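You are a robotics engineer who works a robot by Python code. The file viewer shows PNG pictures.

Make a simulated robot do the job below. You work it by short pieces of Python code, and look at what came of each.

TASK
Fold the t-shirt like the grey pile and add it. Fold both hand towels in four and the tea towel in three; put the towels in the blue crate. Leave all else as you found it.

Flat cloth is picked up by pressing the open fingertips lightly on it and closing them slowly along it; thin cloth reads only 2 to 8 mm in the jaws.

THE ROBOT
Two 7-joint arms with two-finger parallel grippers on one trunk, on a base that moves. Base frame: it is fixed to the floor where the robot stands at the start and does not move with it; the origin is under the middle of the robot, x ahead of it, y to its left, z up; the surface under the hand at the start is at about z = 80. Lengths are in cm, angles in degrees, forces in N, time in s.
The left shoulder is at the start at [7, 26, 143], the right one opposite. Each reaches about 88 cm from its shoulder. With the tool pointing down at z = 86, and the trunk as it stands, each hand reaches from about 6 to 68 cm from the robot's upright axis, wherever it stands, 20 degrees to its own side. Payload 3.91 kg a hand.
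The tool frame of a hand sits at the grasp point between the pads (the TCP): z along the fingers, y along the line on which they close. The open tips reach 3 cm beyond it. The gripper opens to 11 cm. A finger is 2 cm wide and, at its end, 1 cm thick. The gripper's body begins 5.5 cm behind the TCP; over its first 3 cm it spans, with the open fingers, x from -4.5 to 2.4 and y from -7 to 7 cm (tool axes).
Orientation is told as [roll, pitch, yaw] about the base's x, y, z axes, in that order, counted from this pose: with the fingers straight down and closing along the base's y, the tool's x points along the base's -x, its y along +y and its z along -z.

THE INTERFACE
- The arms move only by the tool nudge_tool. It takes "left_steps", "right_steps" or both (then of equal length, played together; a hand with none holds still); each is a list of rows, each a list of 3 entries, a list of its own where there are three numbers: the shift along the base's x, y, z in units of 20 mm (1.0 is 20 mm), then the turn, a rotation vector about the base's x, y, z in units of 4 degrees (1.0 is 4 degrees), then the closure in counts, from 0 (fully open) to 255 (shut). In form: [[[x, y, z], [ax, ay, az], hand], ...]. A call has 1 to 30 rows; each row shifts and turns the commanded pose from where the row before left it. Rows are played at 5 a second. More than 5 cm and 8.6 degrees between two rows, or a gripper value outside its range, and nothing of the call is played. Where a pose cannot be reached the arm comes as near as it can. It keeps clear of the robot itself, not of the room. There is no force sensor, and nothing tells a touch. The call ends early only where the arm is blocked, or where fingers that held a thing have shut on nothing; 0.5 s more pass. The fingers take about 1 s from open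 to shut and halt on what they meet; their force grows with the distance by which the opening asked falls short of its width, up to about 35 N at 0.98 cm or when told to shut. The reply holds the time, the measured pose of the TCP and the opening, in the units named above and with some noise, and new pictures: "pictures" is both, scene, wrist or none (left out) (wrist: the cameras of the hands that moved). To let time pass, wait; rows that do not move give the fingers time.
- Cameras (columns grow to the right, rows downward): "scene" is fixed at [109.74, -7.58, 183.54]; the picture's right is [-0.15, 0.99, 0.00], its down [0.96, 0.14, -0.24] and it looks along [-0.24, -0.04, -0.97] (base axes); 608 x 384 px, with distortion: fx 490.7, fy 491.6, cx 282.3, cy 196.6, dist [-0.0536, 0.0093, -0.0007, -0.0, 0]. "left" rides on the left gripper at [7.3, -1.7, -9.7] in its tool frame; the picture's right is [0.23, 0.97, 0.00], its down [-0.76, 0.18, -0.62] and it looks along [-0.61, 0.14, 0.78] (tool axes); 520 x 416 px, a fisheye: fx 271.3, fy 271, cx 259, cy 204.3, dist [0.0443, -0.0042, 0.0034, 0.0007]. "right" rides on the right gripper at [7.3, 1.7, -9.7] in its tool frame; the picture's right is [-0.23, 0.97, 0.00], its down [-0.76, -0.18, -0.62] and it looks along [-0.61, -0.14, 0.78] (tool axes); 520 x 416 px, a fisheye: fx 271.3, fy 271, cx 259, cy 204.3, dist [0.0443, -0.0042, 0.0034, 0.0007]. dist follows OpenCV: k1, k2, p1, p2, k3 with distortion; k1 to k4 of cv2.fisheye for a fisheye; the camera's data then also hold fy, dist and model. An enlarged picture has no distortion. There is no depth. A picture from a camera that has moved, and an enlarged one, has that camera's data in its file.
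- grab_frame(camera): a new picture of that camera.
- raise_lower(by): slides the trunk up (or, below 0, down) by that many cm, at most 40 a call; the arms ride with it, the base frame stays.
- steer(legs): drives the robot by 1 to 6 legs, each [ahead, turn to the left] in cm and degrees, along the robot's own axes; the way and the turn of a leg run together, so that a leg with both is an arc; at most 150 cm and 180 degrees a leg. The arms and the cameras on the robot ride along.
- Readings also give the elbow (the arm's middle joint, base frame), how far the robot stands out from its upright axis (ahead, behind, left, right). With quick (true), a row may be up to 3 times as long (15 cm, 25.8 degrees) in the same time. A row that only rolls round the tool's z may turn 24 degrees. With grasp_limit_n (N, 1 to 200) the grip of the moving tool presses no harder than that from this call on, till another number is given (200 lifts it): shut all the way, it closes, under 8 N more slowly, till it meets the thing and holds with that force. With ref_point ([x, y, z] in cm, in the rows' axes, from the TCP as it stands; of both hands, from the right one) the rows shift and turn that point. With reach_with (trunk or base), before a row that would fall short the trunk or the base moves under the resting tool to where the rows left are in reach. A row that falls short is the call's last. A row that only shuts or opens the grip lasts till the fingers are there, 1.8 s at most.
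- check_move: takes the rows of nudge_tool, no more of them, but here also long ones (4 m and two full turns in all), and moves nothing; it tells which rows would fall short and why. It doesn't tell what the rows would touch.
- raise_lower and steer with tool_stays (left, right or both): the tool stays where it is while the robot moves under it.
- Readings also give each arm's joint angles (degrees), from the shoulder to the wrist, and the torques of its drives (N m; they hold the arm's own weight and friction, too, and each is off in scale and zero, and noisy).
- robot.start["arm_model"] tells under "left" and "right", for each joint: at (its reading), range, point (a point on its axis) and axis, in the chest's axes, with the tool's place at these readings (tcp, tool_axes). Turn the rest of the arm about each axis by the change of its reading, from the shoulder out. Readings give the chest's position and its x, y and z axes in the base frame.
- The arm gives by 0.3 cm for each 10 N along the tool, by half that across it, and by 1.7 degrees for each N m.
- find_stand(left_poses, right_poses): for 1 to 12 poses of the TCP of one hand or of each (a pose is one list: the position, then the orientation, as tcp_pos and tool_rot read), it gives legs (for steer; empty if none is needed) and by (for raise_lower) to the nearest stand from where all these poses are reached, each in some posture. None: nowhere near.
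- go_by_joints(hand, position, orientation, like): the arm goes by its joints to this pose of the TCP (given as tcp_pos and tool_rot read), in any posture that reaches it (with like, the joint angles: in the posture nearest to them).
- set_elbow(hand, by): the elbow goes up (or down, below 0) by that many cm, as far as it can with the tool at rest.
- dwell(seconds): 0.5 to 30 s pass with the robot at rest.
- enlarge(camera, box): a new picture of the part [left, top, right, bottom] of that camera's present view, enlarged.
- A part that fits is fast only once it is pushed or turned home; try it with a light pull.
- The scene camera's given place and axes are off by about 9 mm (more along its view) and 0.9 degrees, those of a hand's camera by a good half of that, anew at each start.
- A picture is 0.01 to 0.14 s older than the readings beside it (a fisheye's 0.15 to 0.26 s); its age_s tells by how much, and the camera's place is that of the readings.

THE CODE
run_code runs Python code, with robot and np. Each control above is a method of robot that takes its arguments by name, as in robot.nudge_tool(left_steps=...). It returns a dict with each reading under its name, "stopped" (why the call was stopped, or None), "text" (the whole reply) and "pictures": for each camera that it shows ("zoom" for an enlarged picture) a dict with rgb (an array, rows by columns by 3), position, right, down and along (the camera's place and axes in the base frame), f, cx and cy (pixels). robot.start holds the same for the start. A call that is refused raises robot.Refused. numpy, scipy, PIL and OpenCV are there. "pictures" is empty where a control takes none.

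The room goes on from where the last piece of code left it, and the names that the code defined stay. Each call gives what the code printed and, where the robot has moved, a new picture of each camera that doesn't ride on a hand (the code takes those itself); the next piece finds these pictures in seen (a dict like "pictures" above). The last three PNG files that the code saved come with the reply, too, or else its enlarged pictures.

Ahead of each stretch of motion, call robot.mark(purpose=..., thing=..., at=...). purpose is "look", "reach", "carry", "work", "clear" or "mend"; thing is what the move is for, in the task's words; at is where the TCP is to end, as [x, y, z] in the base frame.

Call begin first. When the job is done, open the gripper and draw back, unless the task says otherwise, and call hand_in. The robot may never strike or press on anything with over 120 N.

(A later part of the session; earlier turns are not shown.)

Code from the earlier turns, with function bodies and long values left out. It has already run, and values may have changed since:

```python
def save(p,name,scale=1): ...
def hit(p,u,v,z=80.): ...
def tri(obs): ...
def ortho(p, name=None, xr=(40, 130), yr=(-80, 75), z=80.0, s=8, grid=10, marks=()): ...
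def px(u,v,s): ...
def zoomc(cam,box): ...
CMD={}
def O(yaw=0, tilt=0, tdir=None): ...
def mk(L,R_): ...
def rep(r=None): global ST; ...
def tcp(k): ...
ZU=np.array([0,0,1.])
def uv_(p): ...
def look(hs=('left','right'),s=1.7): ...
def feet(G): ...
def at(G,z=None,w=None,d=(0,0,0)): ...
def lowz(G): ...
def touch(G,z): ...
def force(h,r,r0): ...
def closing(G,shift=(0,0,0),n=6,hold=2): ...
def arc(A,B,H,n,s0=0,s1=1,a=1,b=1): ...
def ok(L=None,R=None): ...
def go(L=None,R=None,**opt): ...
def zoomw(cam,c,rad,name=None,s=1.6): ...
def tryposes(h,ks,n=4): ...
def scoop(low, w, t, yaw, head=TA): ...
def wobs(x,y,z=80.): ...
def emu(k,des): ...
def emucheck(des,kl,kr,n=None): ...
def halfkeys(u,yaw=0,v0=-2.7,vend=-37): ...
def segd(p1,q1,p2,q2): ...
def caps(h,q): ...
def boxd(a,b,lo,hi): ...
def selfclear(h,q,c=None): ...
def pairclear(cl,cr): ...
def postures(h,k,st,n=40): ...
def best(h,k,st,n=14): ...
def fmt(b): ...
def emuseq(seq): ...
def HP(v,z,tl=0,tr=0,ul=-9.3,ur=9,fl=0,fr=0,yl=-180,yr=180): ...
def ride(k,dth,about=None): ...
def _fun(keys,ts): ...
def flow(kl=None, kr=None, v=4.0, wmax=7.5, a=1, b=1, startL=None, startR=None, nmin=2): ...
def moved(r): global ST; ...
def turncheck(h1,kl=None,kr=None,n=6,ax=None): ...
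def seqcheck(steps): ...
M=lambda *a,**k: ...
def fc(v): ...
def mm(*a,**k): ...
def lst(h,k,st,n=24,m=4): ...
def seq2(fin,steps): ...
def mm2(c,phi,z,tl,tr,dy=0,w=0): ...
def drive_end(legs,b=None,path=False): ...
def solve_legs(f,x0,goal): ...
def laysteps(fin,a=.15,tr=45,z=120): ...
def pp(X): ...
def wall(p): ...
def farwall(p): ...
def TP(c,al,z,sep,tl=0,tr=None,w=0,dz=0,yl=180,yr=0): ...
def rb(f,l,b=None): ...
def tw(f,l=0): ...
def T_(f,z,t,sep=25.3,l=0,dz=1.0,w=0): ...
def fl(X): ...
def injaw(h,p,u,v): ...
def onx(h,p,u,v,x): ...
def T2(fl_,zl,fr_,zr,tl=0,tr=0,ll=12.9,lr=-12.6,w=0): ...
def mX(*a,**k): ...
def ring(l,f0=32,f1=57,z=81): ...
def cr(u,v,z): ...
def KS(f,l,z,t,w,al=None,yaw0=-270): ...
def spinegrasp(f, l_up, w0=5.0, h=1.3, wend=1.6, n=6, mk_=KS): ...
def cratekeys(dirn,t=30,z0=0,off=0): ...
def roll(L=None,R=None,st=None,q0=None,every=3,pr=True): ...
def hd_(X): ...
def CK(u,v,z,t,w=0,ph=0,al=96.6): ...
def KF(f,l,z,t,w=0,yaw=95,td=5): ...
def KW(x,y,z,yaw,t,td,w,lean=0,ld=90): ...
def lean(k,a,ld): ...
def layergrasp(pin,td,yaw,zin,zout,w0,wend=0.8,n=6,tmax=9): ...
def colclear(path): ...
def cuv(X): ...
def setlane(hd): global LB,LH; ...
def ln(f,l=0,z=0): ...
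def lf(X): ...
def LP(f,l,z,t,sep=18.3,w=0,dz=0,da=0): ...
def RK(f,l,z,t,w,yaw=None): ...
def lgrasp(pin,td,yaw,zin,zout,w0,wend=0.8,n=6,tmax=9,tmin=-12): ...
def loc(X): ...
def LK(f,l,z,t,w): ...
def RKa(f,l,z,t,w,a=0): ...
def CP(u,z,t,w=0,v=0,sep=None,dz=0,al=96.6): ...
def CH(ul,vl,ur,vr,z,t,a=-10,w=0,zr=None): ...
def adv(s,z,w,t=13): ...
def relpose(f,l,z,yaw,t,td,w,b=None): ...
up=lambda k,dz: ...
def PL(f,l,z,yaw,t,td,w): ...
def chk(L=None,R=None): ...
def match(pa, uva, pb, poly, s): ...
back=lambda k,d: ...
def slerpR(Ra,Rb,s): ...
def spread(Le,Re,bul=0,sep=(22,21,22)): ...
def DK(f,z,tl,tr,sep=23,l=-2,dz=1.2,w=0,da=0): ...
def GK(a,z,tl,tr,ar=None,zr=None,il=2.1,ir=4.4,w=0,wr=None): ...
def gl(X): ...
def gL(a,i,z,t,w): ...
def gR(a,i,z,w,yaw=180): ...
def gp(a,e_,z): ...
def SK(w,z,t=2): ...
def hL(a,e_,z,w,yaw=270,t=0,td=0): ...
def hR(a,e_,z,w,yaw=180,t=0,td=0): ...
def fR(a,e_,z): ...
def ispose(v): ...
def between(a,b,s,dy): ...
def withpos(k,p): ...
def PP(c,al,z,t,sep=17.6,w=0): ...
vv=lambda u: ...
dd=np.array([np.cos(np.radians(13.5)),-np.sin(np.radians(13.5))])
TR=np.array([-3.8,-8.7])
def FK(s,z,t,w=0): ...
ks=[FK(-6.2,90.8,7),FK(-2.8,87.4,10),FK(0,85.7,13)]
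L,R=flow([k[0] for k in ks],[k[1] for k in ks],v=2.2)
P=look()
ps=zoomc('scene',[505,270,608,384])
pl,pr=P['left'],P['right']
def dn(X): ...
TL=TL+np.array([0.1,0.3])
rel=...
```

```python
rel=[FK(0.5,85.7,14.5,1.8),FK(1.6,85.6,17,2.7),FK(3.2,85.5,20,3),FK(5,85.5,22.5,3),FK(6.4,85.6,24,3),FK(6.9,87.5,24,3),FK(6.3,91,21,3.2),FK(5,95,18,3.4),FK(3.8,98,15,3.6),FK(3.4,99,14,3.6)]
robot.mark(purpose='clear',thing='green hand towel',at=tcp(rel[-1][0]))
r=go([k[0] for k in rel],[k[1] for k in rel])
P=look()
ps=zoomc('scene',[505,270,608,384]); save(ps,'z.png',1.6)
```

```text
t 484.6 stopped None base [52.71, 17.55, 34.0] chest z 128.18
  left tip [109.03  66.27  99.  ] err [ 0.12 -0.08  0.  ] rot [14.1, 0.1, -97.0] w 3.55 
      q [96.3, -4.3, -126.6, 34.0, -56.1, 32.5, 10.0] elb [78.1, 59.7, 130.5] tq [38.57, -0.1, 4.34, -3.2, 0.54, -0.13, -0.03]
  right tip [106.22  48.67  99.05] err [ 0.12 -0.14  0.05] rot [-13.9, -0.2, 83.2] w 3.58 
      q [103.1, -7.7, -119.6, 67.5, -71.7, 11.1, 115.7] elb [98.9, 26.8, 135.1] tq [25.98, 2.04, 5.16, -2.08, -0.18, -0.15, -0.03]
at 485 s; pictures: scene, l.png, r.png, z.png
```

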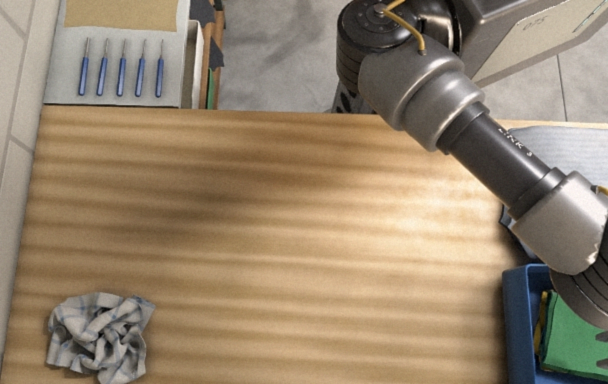

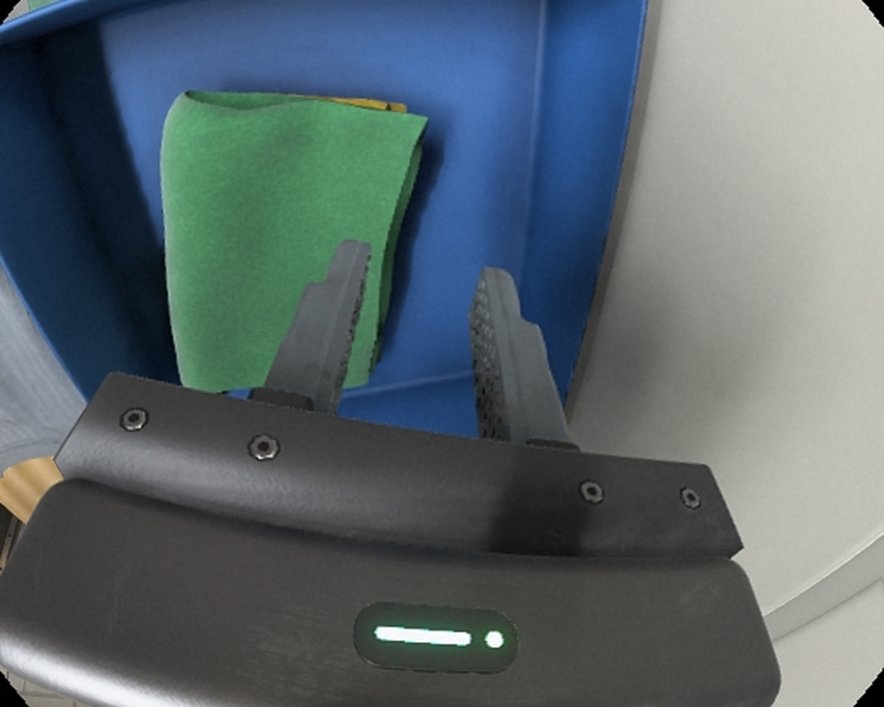

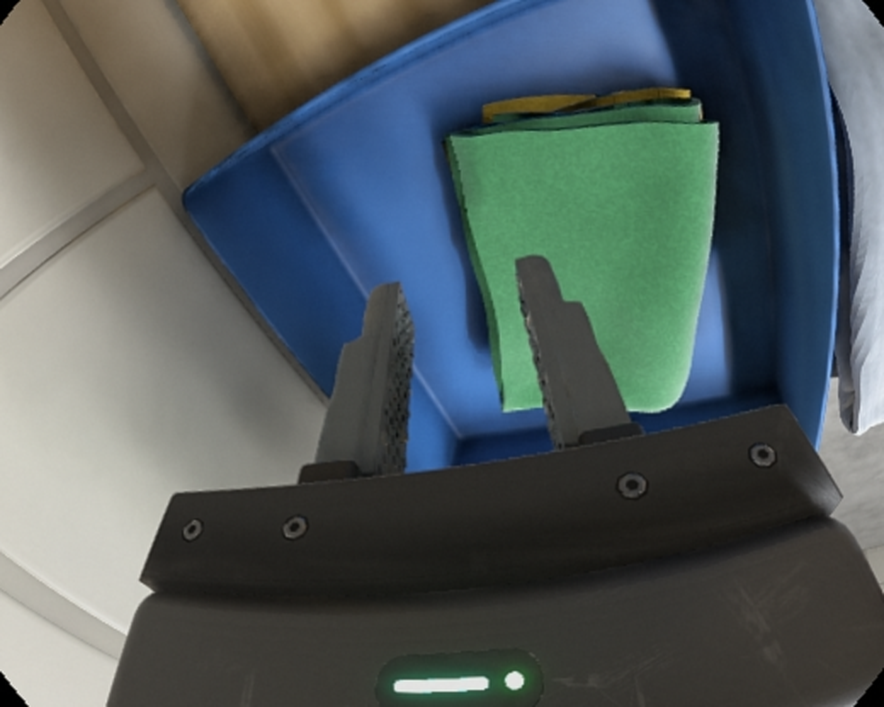

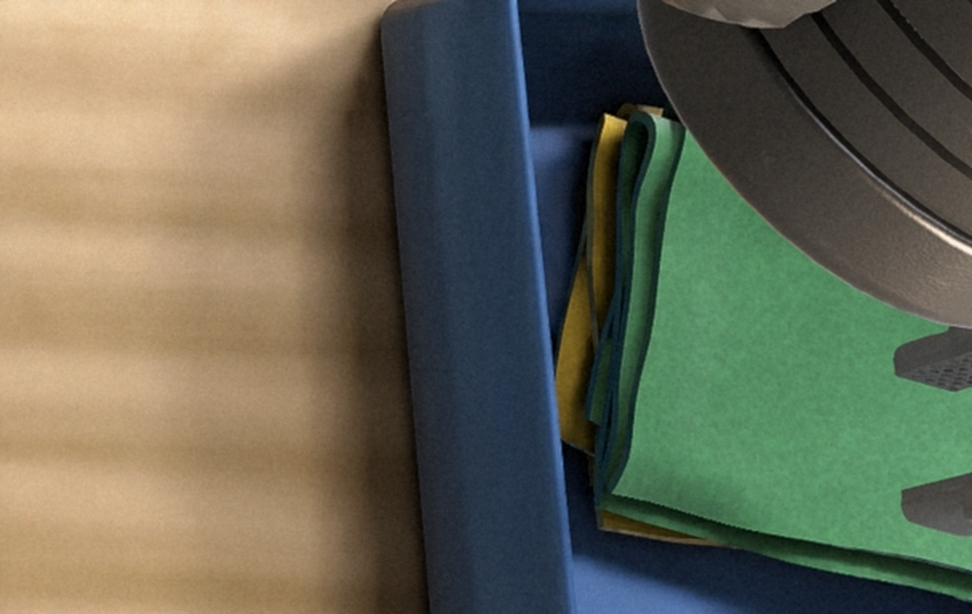

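```python
pl,pr=P['left'],P['right']
for n,a,b in[('top B',(608,494),(449,136)),('top T',(600,505),(444,139)),('low B',(587,421),(485,122))]:
    X,e=tri([(ps,*px(*a,1.6)),(pr,*px(*b,1.7))]); print(n,dn(X),cuv(X),np.round(e,2))
X,e=tri([(pl,*px(429,118,1.7)),(pr,*px(504,412,1.7))]); print('closed top',dn(X),cuv(X),np.round(e,2))
print('fold',[dn(hit(pl,*px(u,v,1.7),84)) for u,v in[(186,92),(162,160),(180,380)]],[dn(hit(pr,*px(u,v,1.7),84)) for u,v in[(719,123),(703,102)]])
print([cuv(hit(pl,*px(u,v,1.7),84)) for u,v in[(186,92)]],[cuv(hit(pr,*px(u,v,1.7),84)) for u,v in[(719,123),(703,102)]])
zt=zoomc('scene',[35,280,170,384]); save(zt,'z.png',2.2)
ortho(zt,'o.png',xr=(104,130),yr=(-58,-28),z=80.5,s=32,grid=2)
```

```text
top B [ 2.2  0.3 84.1] [  2.6 -12.3  84.1] [0.14 0.14]
top T [ 2.6  0.5 83.4] [  3.1 -12.2  83.4] [0.23 0.23]
low B [-0.1 -0.2 83.2] [  0.2 -12.3  83.2] [0.38 0.38]
closed top [ 2.1 22.7 85.5] [ 7.7  9.5 85.5] [0.02 0.02]
fold [array([-11.6,  22.6,  84. ]), array([-13.1,  18.5,  84. ]), array([-13.6,   0.8,  84. ])] [array([-13.4,   1. ,  84. ]), array([-12.5,  -0.2,  84. ])]
[array([-5.6, 12.6, 84. ])] [array([-12.4,  -8. ,  84. ]), array([-11.8,  -9.4,  84. ])]
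at 485 s; pictures: z.png, o.png
```

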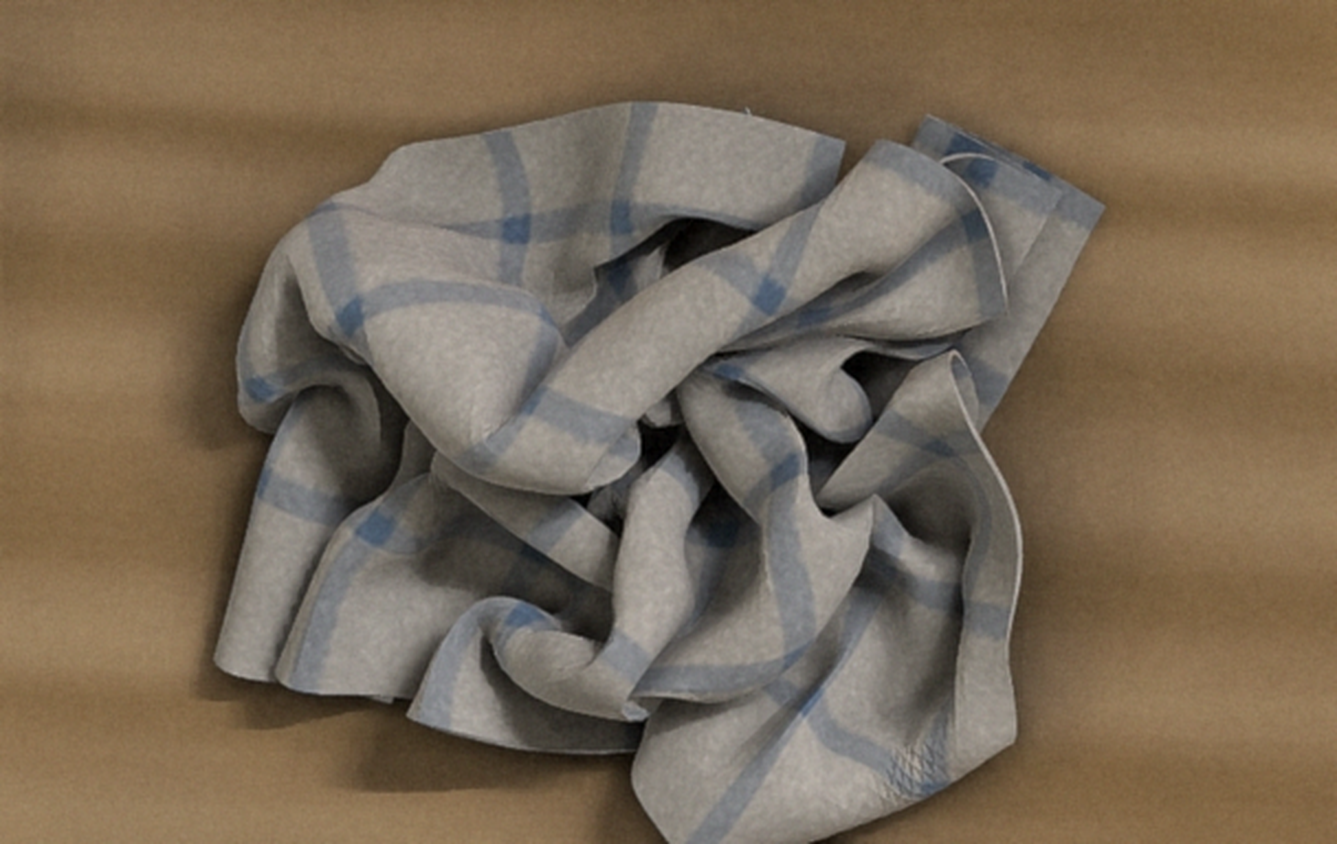

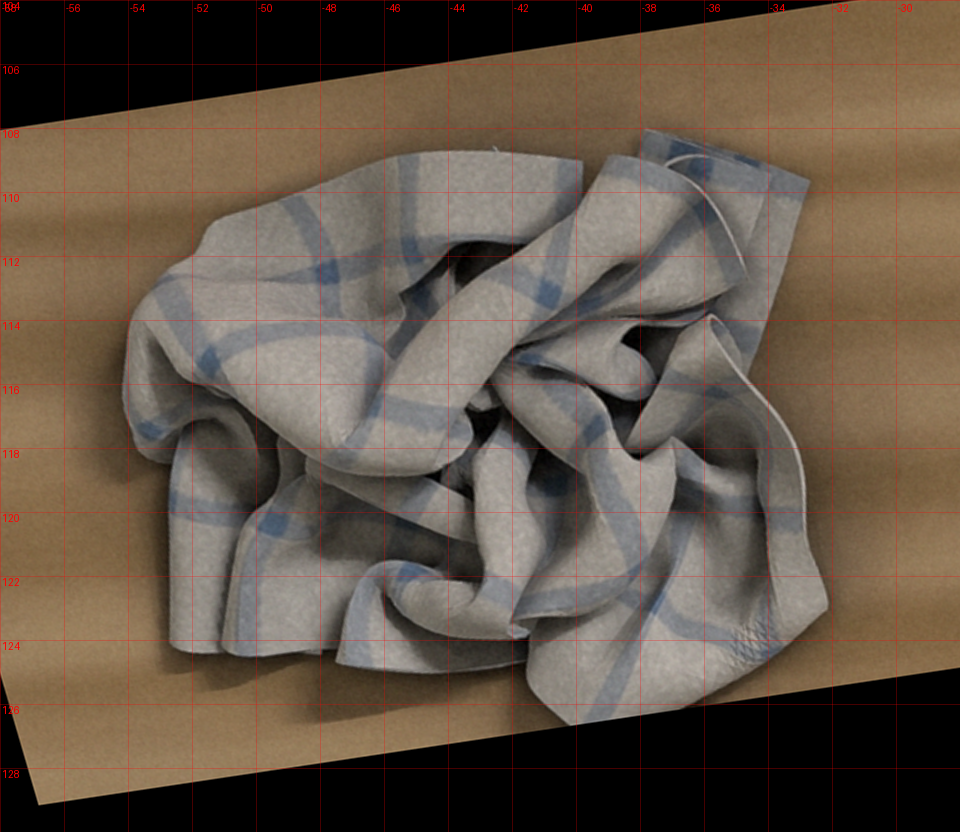

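```python
def avgzoom(cam,box,n=4):
    ps_=[zoomc(cam,box) for _ in range(n)]; p=dict(ps_[0]); p['rgb']=np.mean([q['rgb'].astype(float) for q in ps_],0); 
    im=p['rgb']; lo,hi=np.percentile(im,0.5),np.percentile(im,99.8); p['rgb']=(np.clip((im-lo)/(hi-lo),0,1)**0.8*255).astype(np.uint8); return p
z1=avgzoom('scene',[95,285,165,335]); save(z1,'z1.png',2.2)
z2=avgzoom('scene',[38,288,118,345]); save(z2,'z2.png',2.2)
z3=avgzoom('scene',[40,325,160,384]); save(z3,'z3.png',2.2)
```

```text
at 485 s; pictures: z1.png, z2.png, z3.png
```

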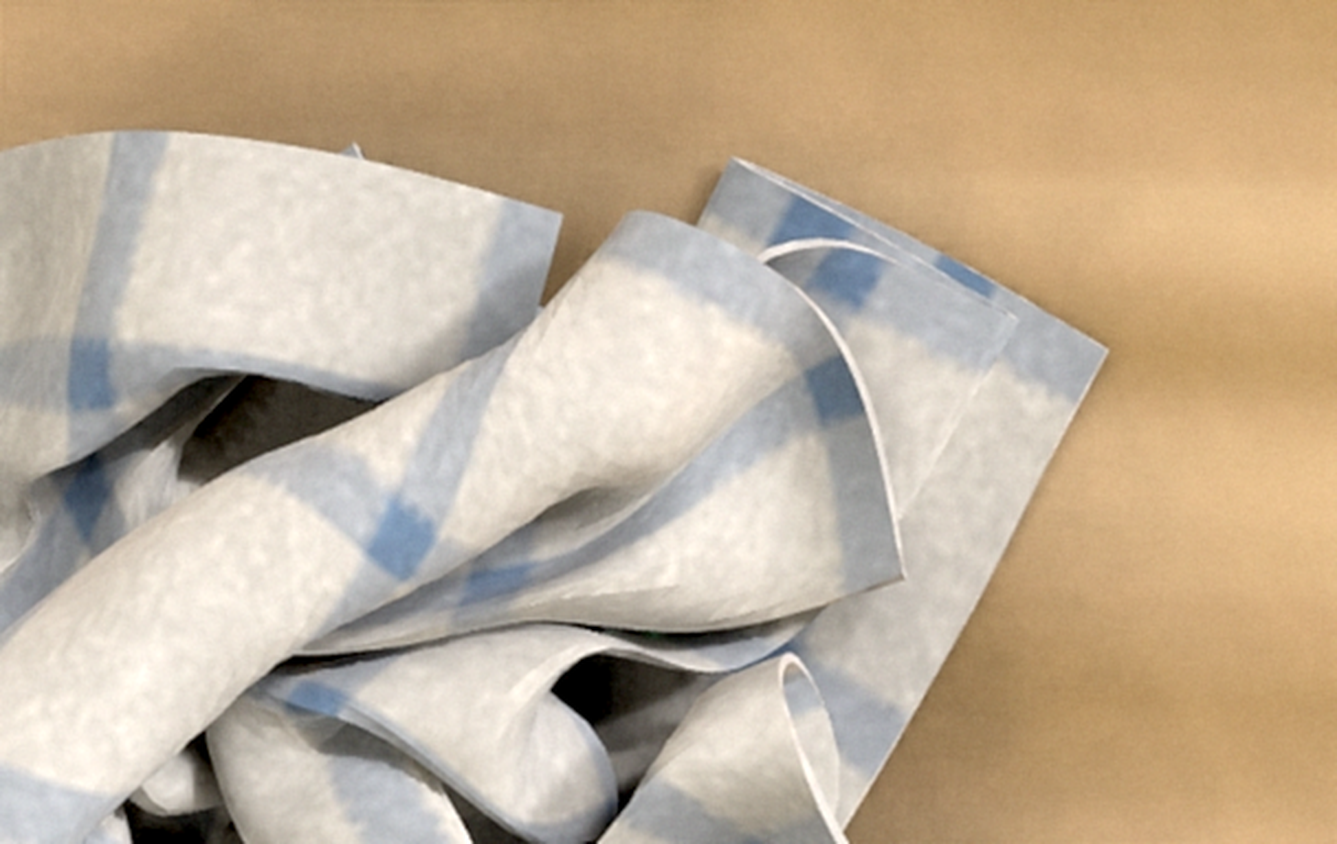

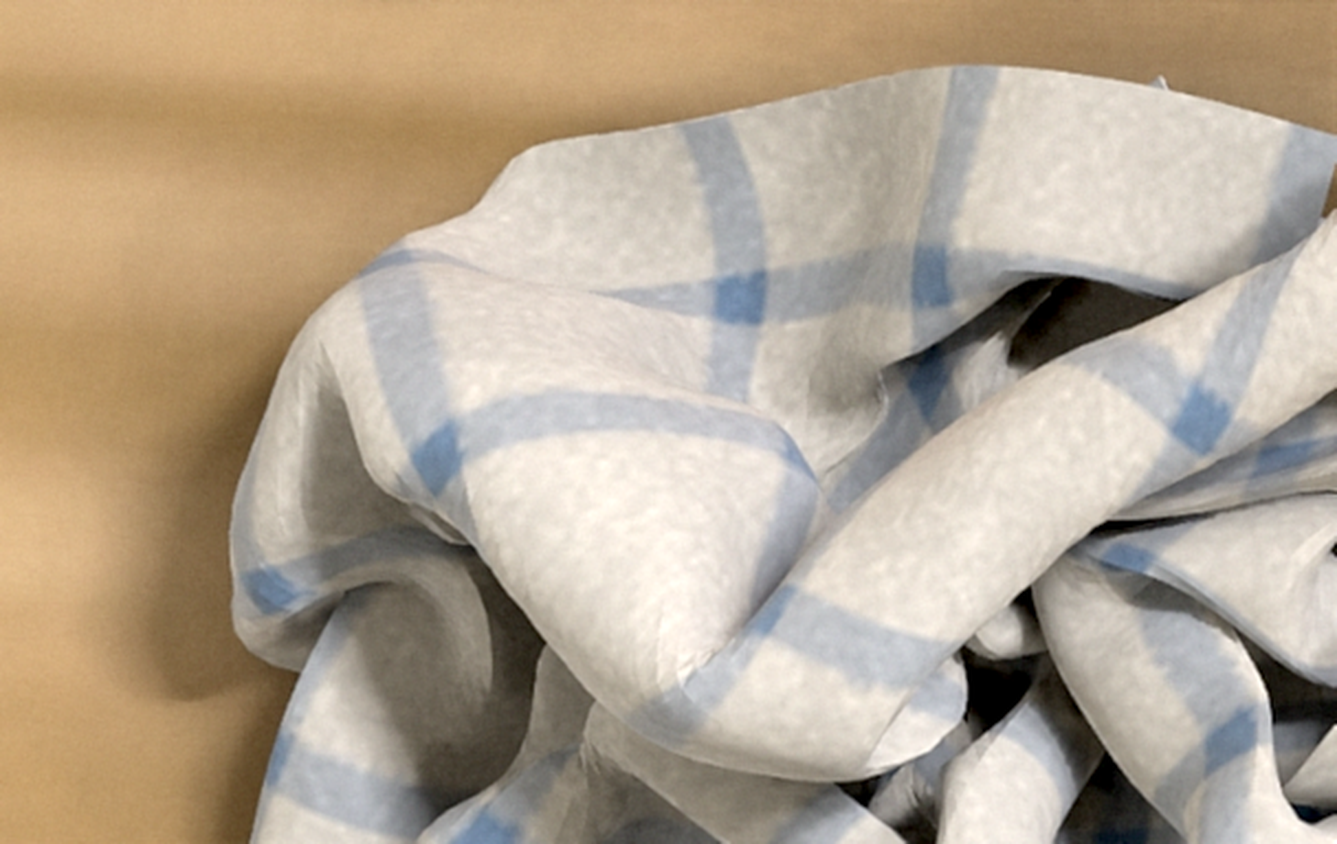

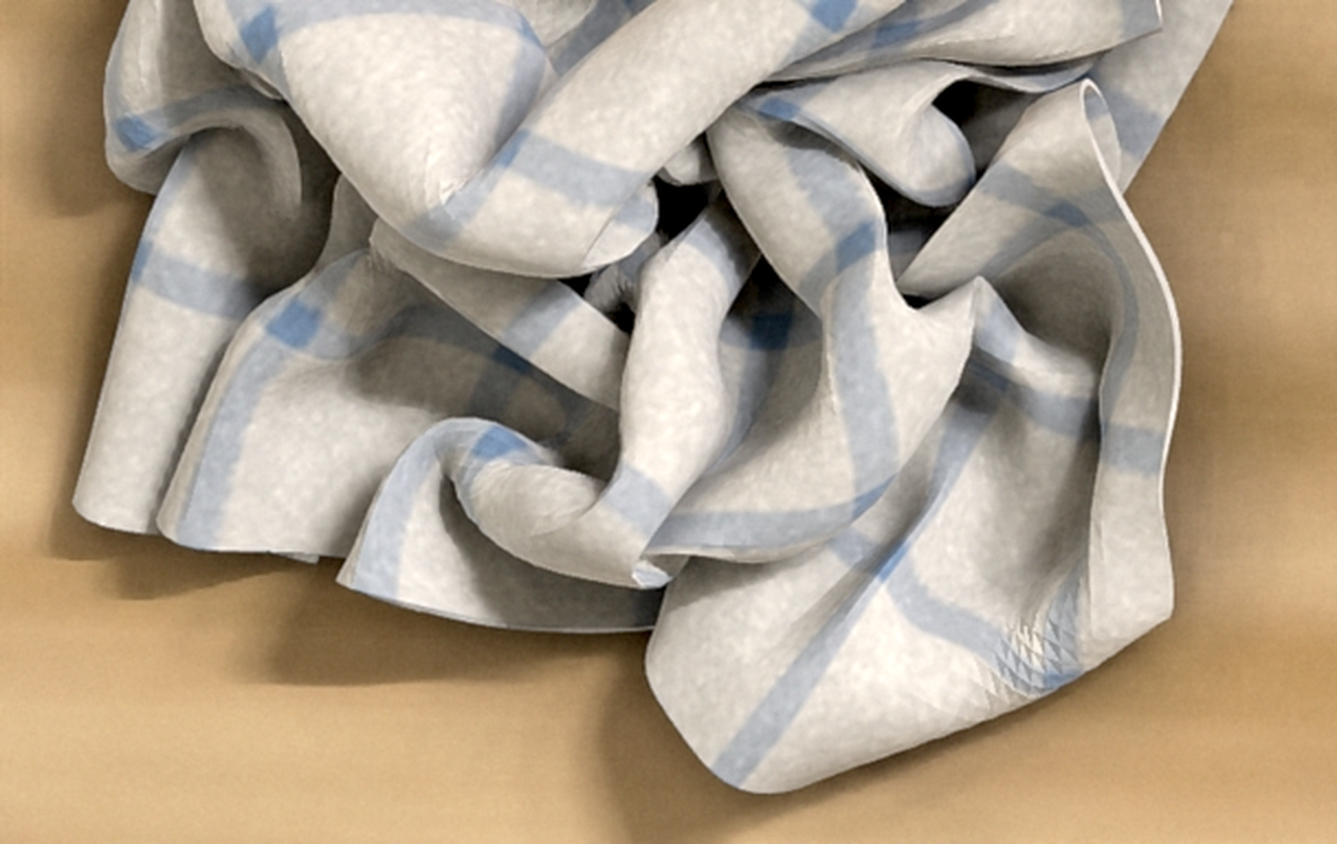

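```python
kl=[relpose(50,24,105,255,15,-50,3.6)]; kr=[relpose(56,-21,100,65,12,-10,3.6)]
L,R=flow(kl,kr,v=3.8)
print(len(L),chk(L,R),colclear(drive_end([[0,-41]],path=True)))
robot.mark(purpose='reach',thing='tea towel',at=[108,-33,95])
r=go(L,R,quiet=True)
moved(robot.steer(legs=[[0,-41]]))
P=look()
```

```text
10 every row is in reach 8.179494308363317
t 489.5 stopped None base [52.53, 17.51, -7.2] chest z 128.06
  left tip [105.15  35.1  105.  ] err [0. 0. 0.] rot [12.3, -8.7, -113.1] w 3.55 
      q [108.3, 45.0, -105.0, 119.9, -68.2, 3.9, 60.8] elb [93.4, 63.6, 136.4] tq [26.22, -2.9, 11.58, -0.7, 0.58, -0.26, -0.04]
  right tip [105.48 -10.32  99.99] err [0. 0. 0.] rot [-11.4, -3.2, 58.2] w 3.58 
      q [108.7, 25.7, -119.1, 105.5, -65.0, -1.0, 102.7] elb [88.1, -27.1, 138.0] tq [24.03, -0.83, 7.25, -0.71, 0.04, -0.19, 0.08]
at 489 s; pictures: scene, l.png, r.png
```

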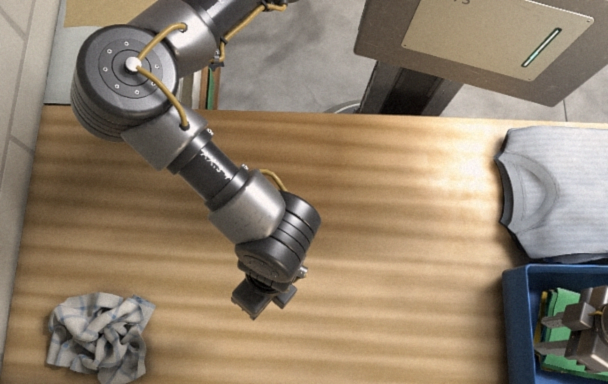

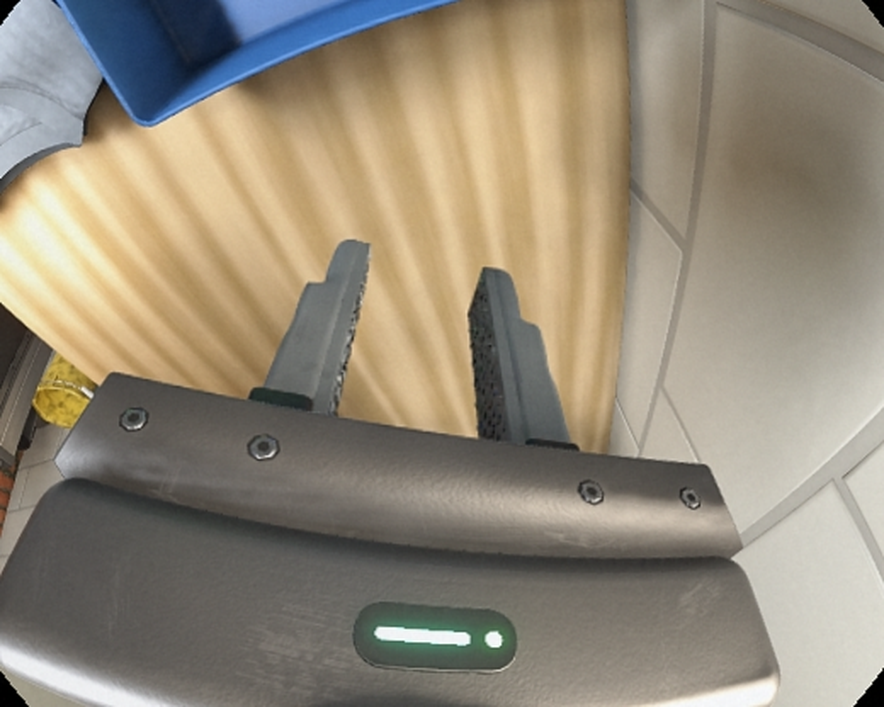

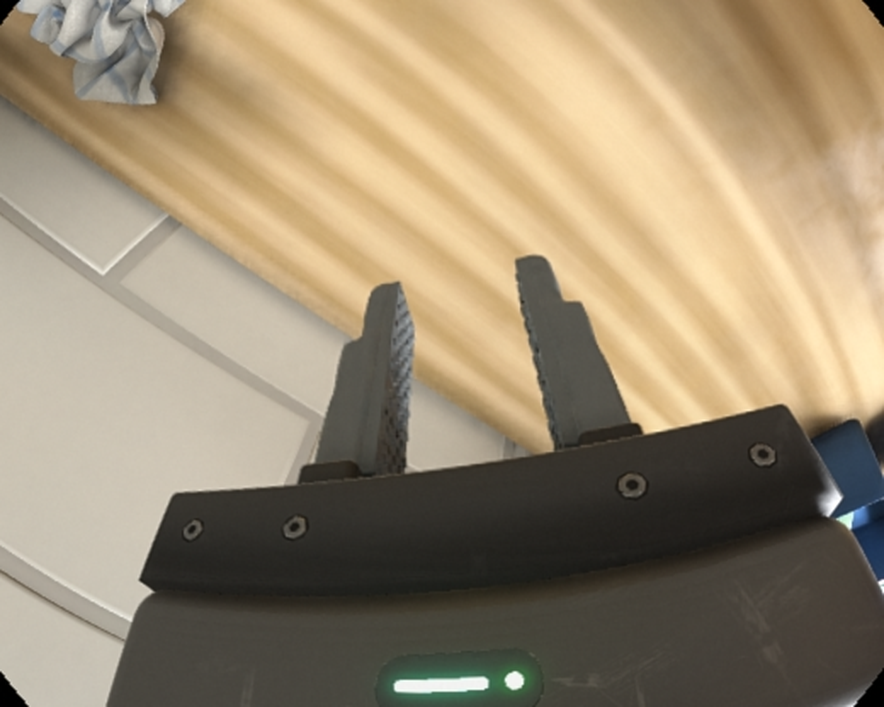

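```python
k=KW(106.5,-30.5,91.5,45,28,-35,3.2)
_,R=flow(None,[k],v=3.8)
print(len(R),chk(None,R)); q=roll(None,R,every=9)
robot.mark(purpose='reach',thing='tea towel',at=tcp(k))
r=go(None,R)
pr=look(('right',))['right']
zr=zoomw('right',(111,-36,82),6,'zr.png',2.0)
```

```text
8 every row is in reach
7 pair 50.1 l elb [93, 64, 136] q [108, 45, -105, 120, -68, 4, 61] sc 8.4 e 0.0 r elb [82, -37, 131] q [100, 44, -130, 101, -53, -26, 92] sc 8.4 e 0.0 wall 30.6
worst pair 34.4 wall 30.6
t 491.6 stopped None base [52.53, 17.51, -7.2] chest z 128.11
  left tip [105.15  35.03 105.  ] err [-0.01 -0.07  0.  ] rot [12.3, -8.7, -113.0] w 3.55 
      q [108.2, 45.0, -105.0, 119.9, -68.2, 3.9, 60.8] elb [93.4, 63.6, 136.4] tq [27.05, -3.71, 11.37, -0.73, 0.43, -0.23, -0.01]
  right tip [106.49 -30.58  91.45] err [-0.01 -0.08 -0.05] rot [-27.5, -4.6, 46.4] w 3.26 
      q [96.9, 45.7, -123.4, 100.1, -56.3, -27.5, 89.3] elb [81.2, -37.6, 129.8] tq [23.38, -0.83, 7.29, 0.77, 0.25, -0.49, 0.15]
at 492 s; pictures: scene, r.png, zr.png
```

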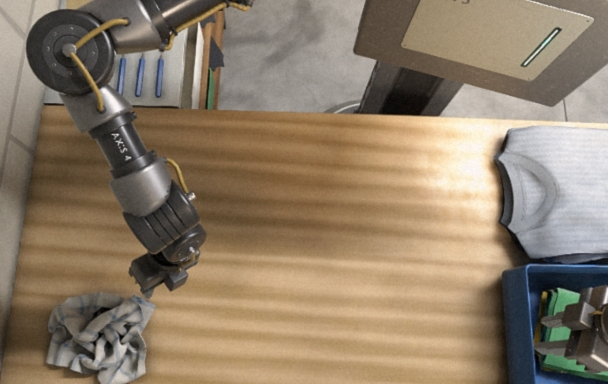

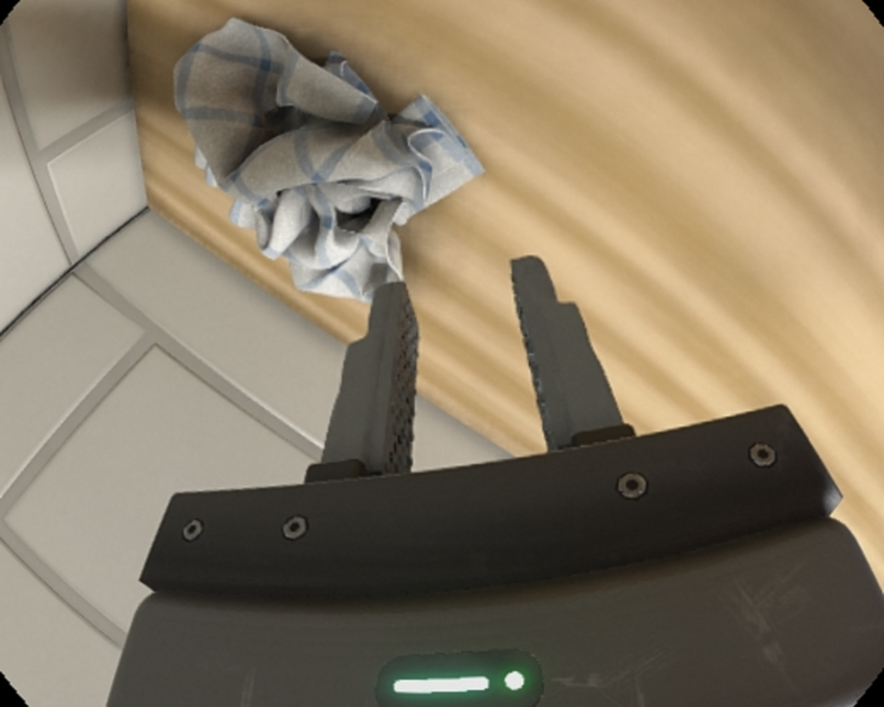

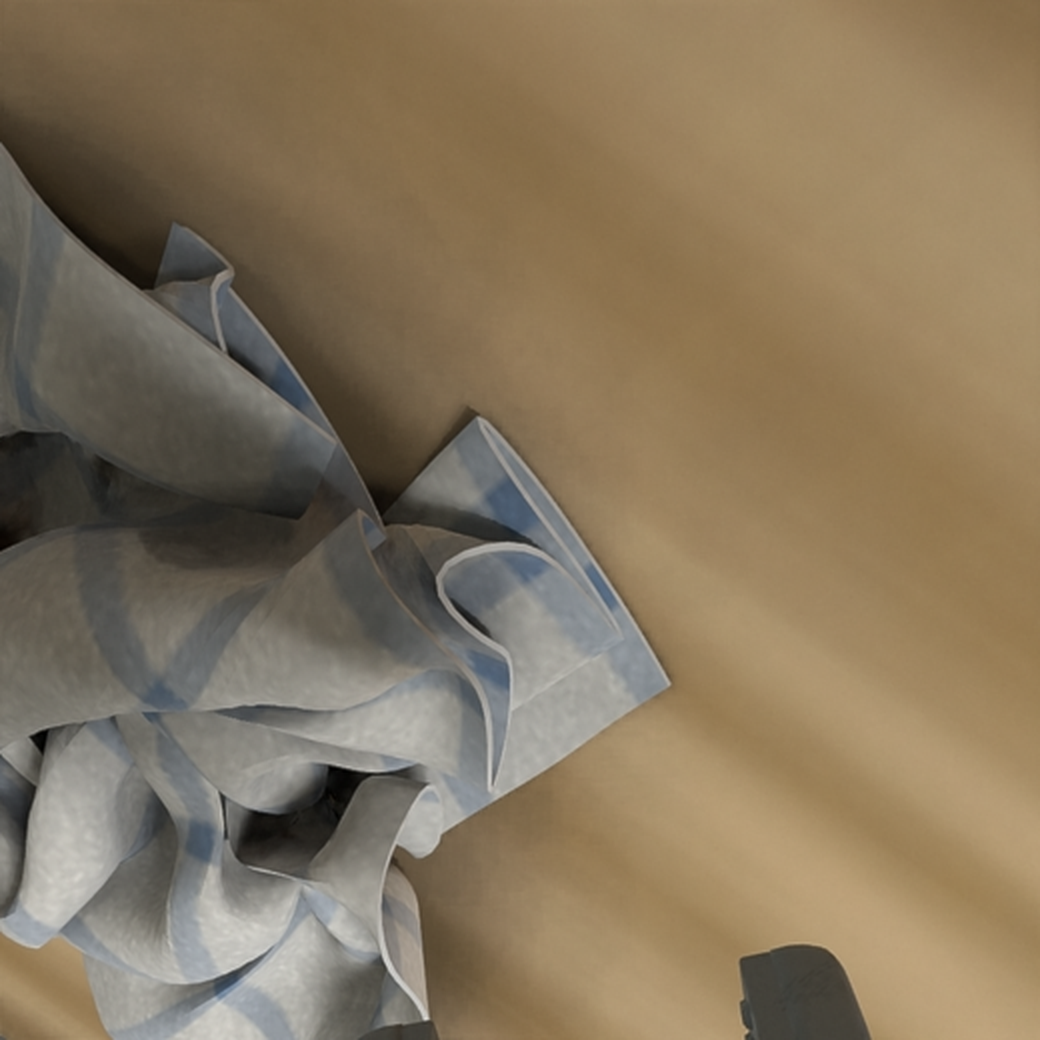

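```python
pairs={'T1':((1107,350),(671,684)),'f1':((735,158),(480,418)),'f2':((1015,318),(621,638)),'f4':((903,578),(492,790)),'f5':((632,212),(360,513)),'T2':((563,215),(333,440)),'tip':((355,148),(178,225)),'loop':((790,657),(432,788)),'x1':((400,545),(157,692))}
X3={}
for n,(a,b) in pairs.items():
    X,e=tri([(z1,*px(*a,2.2)),(zr,*px(*b,2.0))]); X3[n]=X; print(n,np.round(X,1),np.round(e,2))
za=avgzoom('right',[165,20,265,120]); save(za,'za.png',2.0)
zb=avgzoom('right',[95,0,255,190]); save(zb,'zb.png',2.0)
```

```text
T1 [109.7 -32.8  80.3] [0.03 0.03]
f1 [108.  -37.8  80.6] [0. 0.]
f2 [109.5 -33.9  80.6] [0.03 0.03]
f4 [112.7 -34.2  82. ] [0.02 0.02]
f5 [108.9 -38.1  83.4] [0. 0.]
T2 [109.1 -39.3  82.2] [0.03 0.03]
tip [108.5 -42.6  81.4] [0.39 0.39]
loop [113.8 -35.3  81.8] [0.07 0.07]
x1 [113.1 -39.5  85. ] [0.09 0.09]
at 492 s; pictures: za.png, zb.png
```

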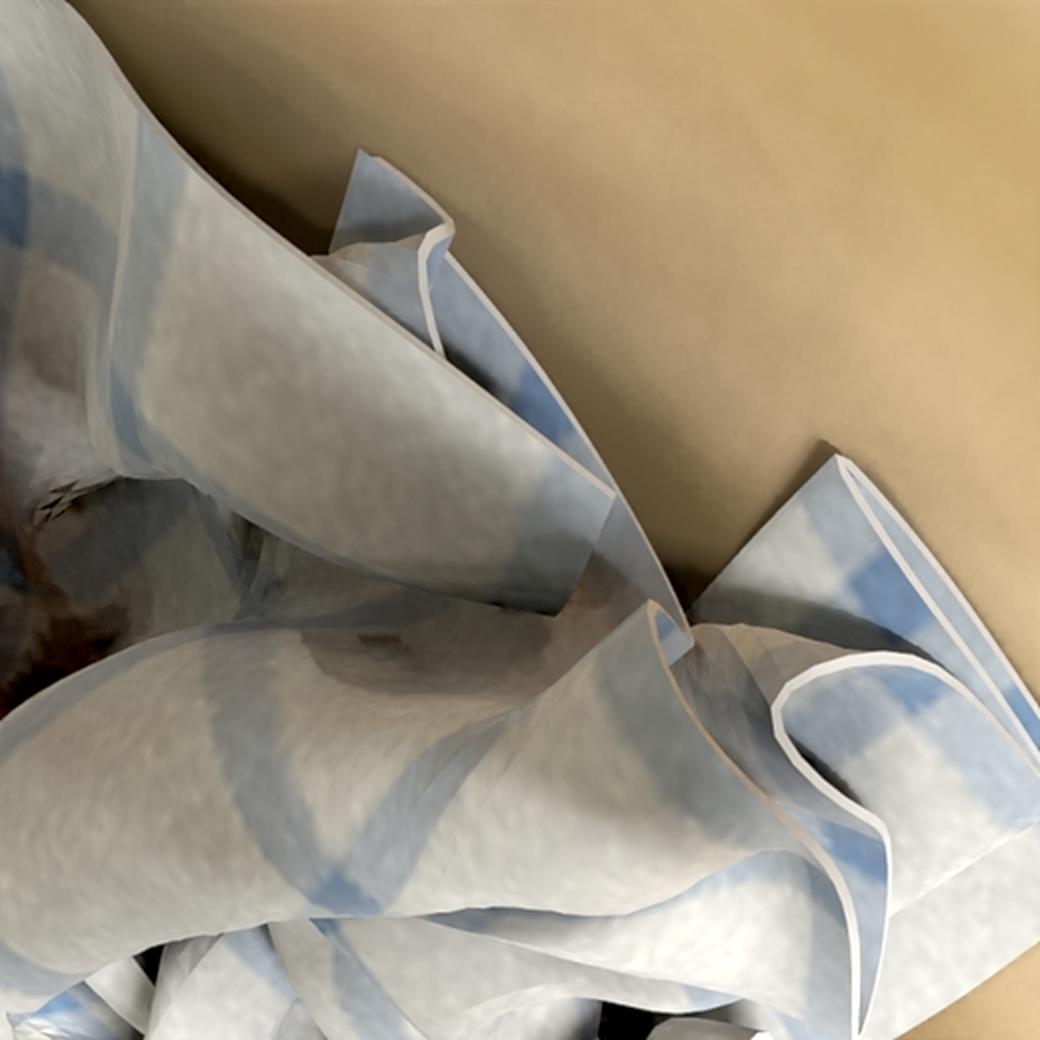

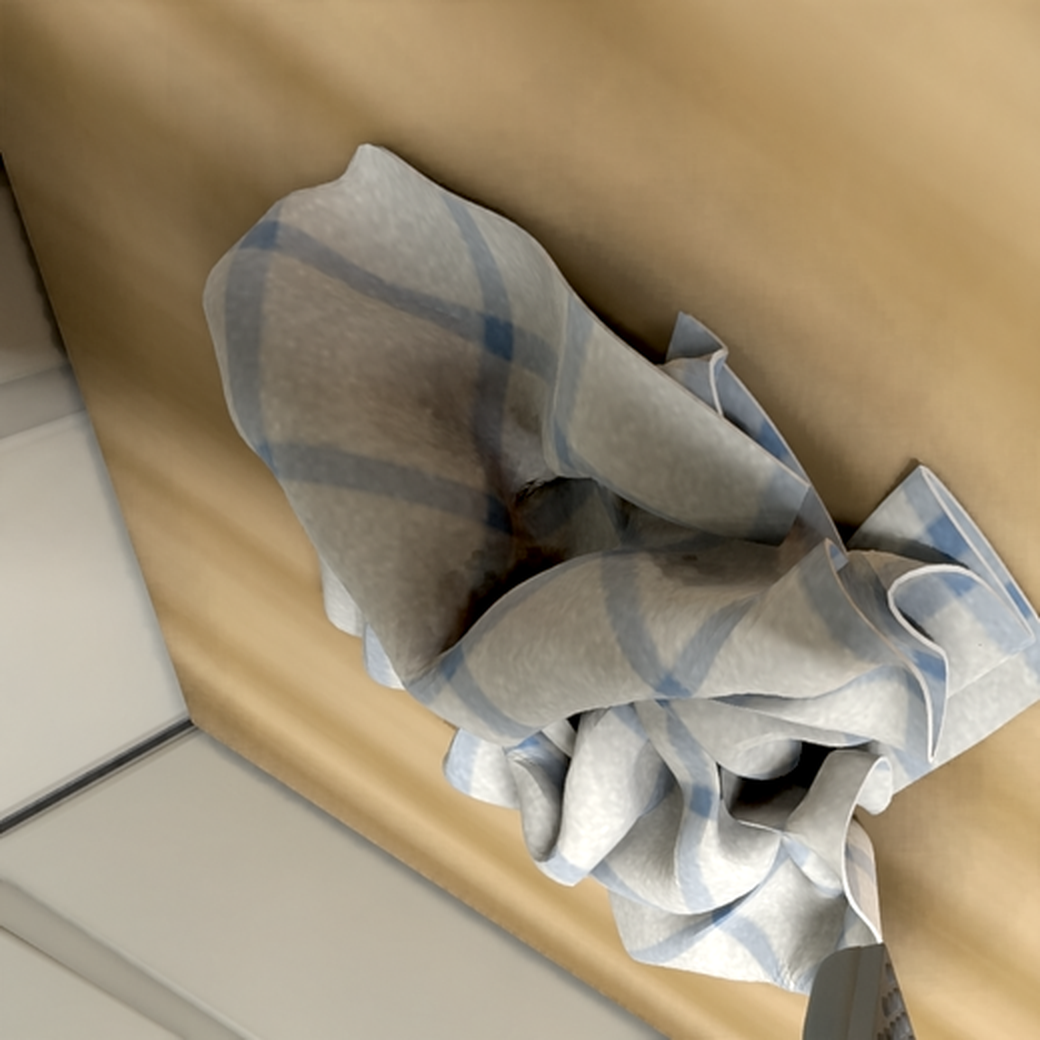

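```python
T1=np.array([109.7,-32.8,0]); hv=np.array([-0.322,-0.947,0]); sv=np.array([0.947,-0.322,0])
def TK(hin,z,w=3.2,s=1.7,t=0): return (T1+hv*(hin-w/2)+sv*s+ZU*z,O(-18.8,t,251.2),w)
ks=[at(TK(-1.4,84.5)),TK(-0.5,80.9),TK(-0.2,80.36)]
_,R=flow(None,ks,v=3.0)
R+=[TK(h,80.36) for h in(0.3,1.2,2.2,3.0,3.4)]
print(len(R),chk(None,R+[TK(3.4,80.0)])); q=roll(None,R,every=7)
```

```text
18 every row is in reach
6 pair 49.8 l elb [93, 64, 136] q [108, 45, -105, 120, -68, 4, 61] sc 8.4 e 0.0 r elb [87, -31, 126] q [89, 32, -116, 63, -65, 0, 112] sc 7.6 e 0.0 wall 35.8
13 pair 48.1 l elb [93, 64, 136] q [108, 45, -105, 120, -68, 4, 61] sc 8.4 e 0.0 r elb [90, -23, 117] q [76, 18, -124, 20, -61, 30, 116] sc 5.7 e 0.0 wall 43.8
17 pair 48.4 l elb [93, 64, 136] q [108, 45, -105, 120, -68, 4, 61] sc 8.4 e 0.0 r elb [90, -24, 117] q [76, 20, -128, 19, -58, 34, 115] sc 5.5 e 0.0 wall 42.6
worst pair 48.0 wall 30.2
at 492 s; pictures: scene
```

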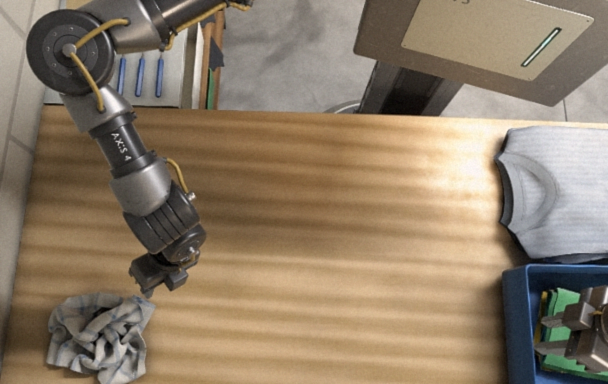

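```python
def TK(hin,z,w=3.2,s=1.7,t=0,le=4): return lean((T1+hv*(hin-w/2)+sv*s+ZU*z,O(-18.8,t,251.2),w),le,-18.8)
ks=[TK(-1.4,84.5,le=8),TK(-0.5,81.0),TK(-0.2,80.42)]
_,R=flow(None,ks,v=3.0)
R+=[TK(h,80.42) for h in(0.3,1.2,2.2,3.0,3.4)]
robot.mark(purpose='reach',thing='tea towel',at=tcp(R[-1]))
r=go(None,R)
pr=look(('right',))['right']
za=avgzoom('right',[190,90,370,230],2); save(za,'za.png',1.8)
```

```text
t 495.4 stopped None base [52.53, 17.51, -7.1] chest z 128.01
  left tip [105.15  35.04 105.01] err [ 0.   -0.06  0.01] rot [12.3, -8.7, -113.1] w 3.55 
      q [108.3, 45.0, -105.0, 119.9, -68.2, 4.0, 60.8] elb [93.4, 63.6, 136.3] tq [26.61, -3.11, 11.28, -0.59, 0.46, -0.25, -0.03]
  right tip [110.71 -35.06  80.39] err [-0.02 -0.01 -0.03] rot [0.0, -4.2, -18.7] w 3.26 
      q [77.1, 29.3, -112.7, 36.7, -59.0, 13.6, 115.8] elb [87.3, -29.0, 119.2] tq [27.02, 2.84, 3.91, -0.77, 0.24, -0.01, 0.03]
at 495 s; pictures: scene, r.png, za.png
```

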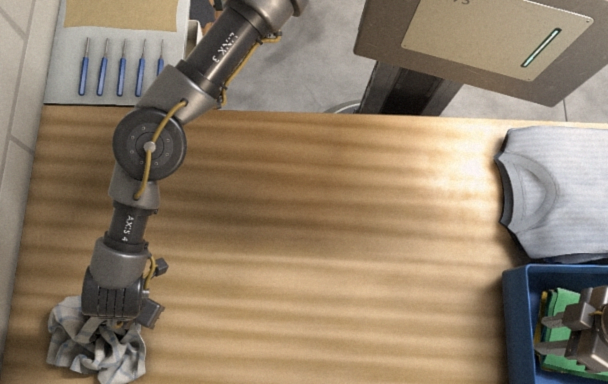

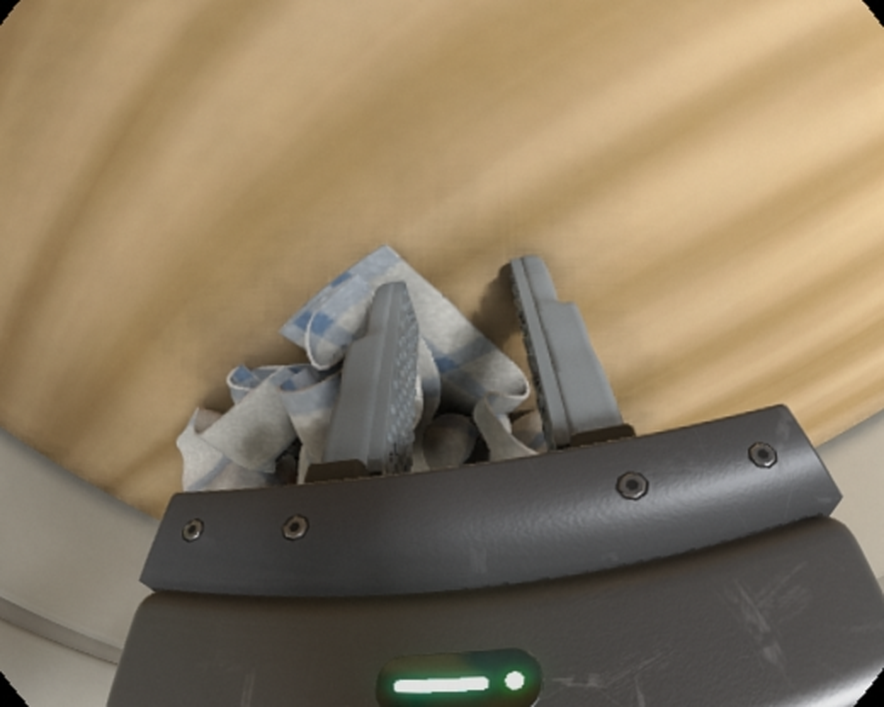

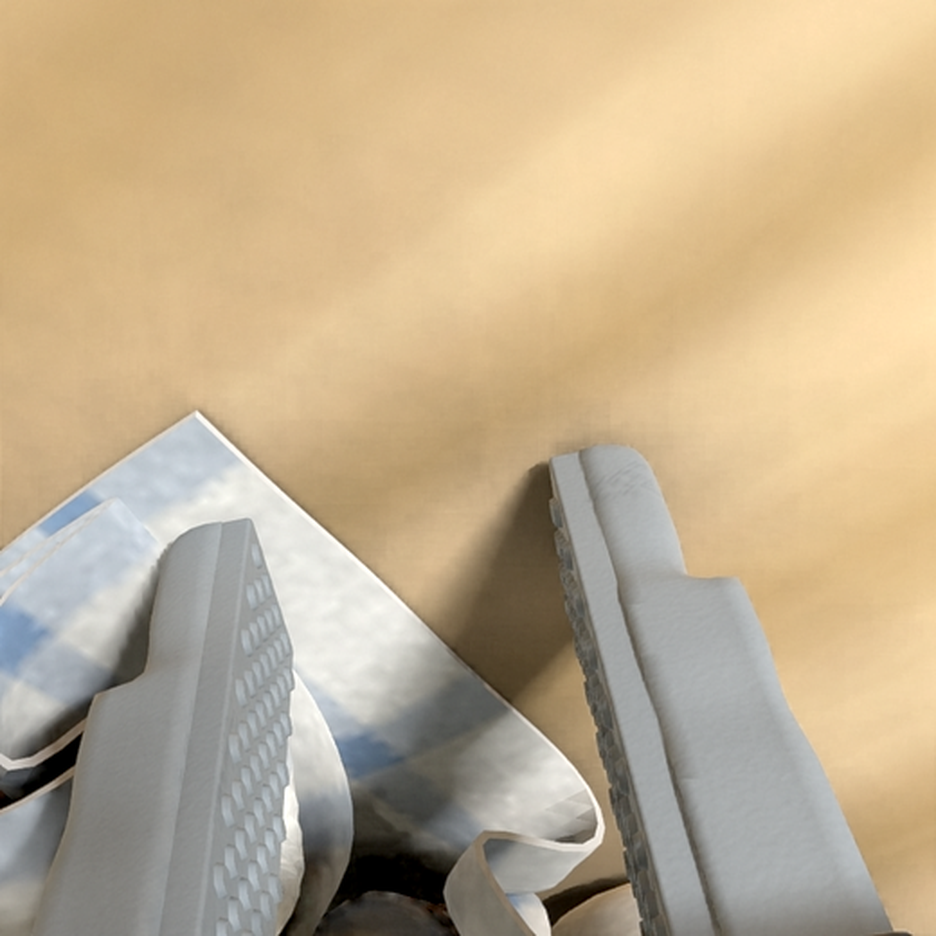

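```python
for n,uv,z in[('T1',(197,411),80.25),('edge',(350,548),80.25),('edge',(500,695),80.25),('loop',(585,790),80.3),('f2',(113,499),80.5),('f2b',(165,550),80.5),('hem',(0,548),80.25),('stripe',(365,755),80.25),('pleat',(350,820),80.3)]:
    print(n,np.round(hit(za,*px(*uv,1.8),z),1))
print(np.round(feet(CMD['right']),1))
ortho(pr,'ro.png',xr=(104,118),yr=(-43,-29),z=80.25,s=60,grid=1,marks=feet(CMD['right']))
```

```text
T1 [107.9 -36.   80.2]
edge [110.3 -35.6  80.2]
edge [113.2 -35.2  80.2]
loop [115.4 -35.   80.3]
f2 [108.2 -37.4  80.5]
f2b [109.  -37.3  80.5]
hem [108.1 -39.   80.2]
stripe [113.2 -37.2  80.2]
pleat [114.2 -38.   80.3]
[[111.1 -36.9  80.5]
 [110.8 -37.8  80.5]
 [112.1 -33.8  80.5]
 [112.5 -32.9  80.5]
 [109.3 -36.3  80.4]
 [109.  -37.2  80.4]
 [110.3 -33.2  80.4]
 [110.7 -32.3  80.4]]
at 495 s; pictures: ro.png
```

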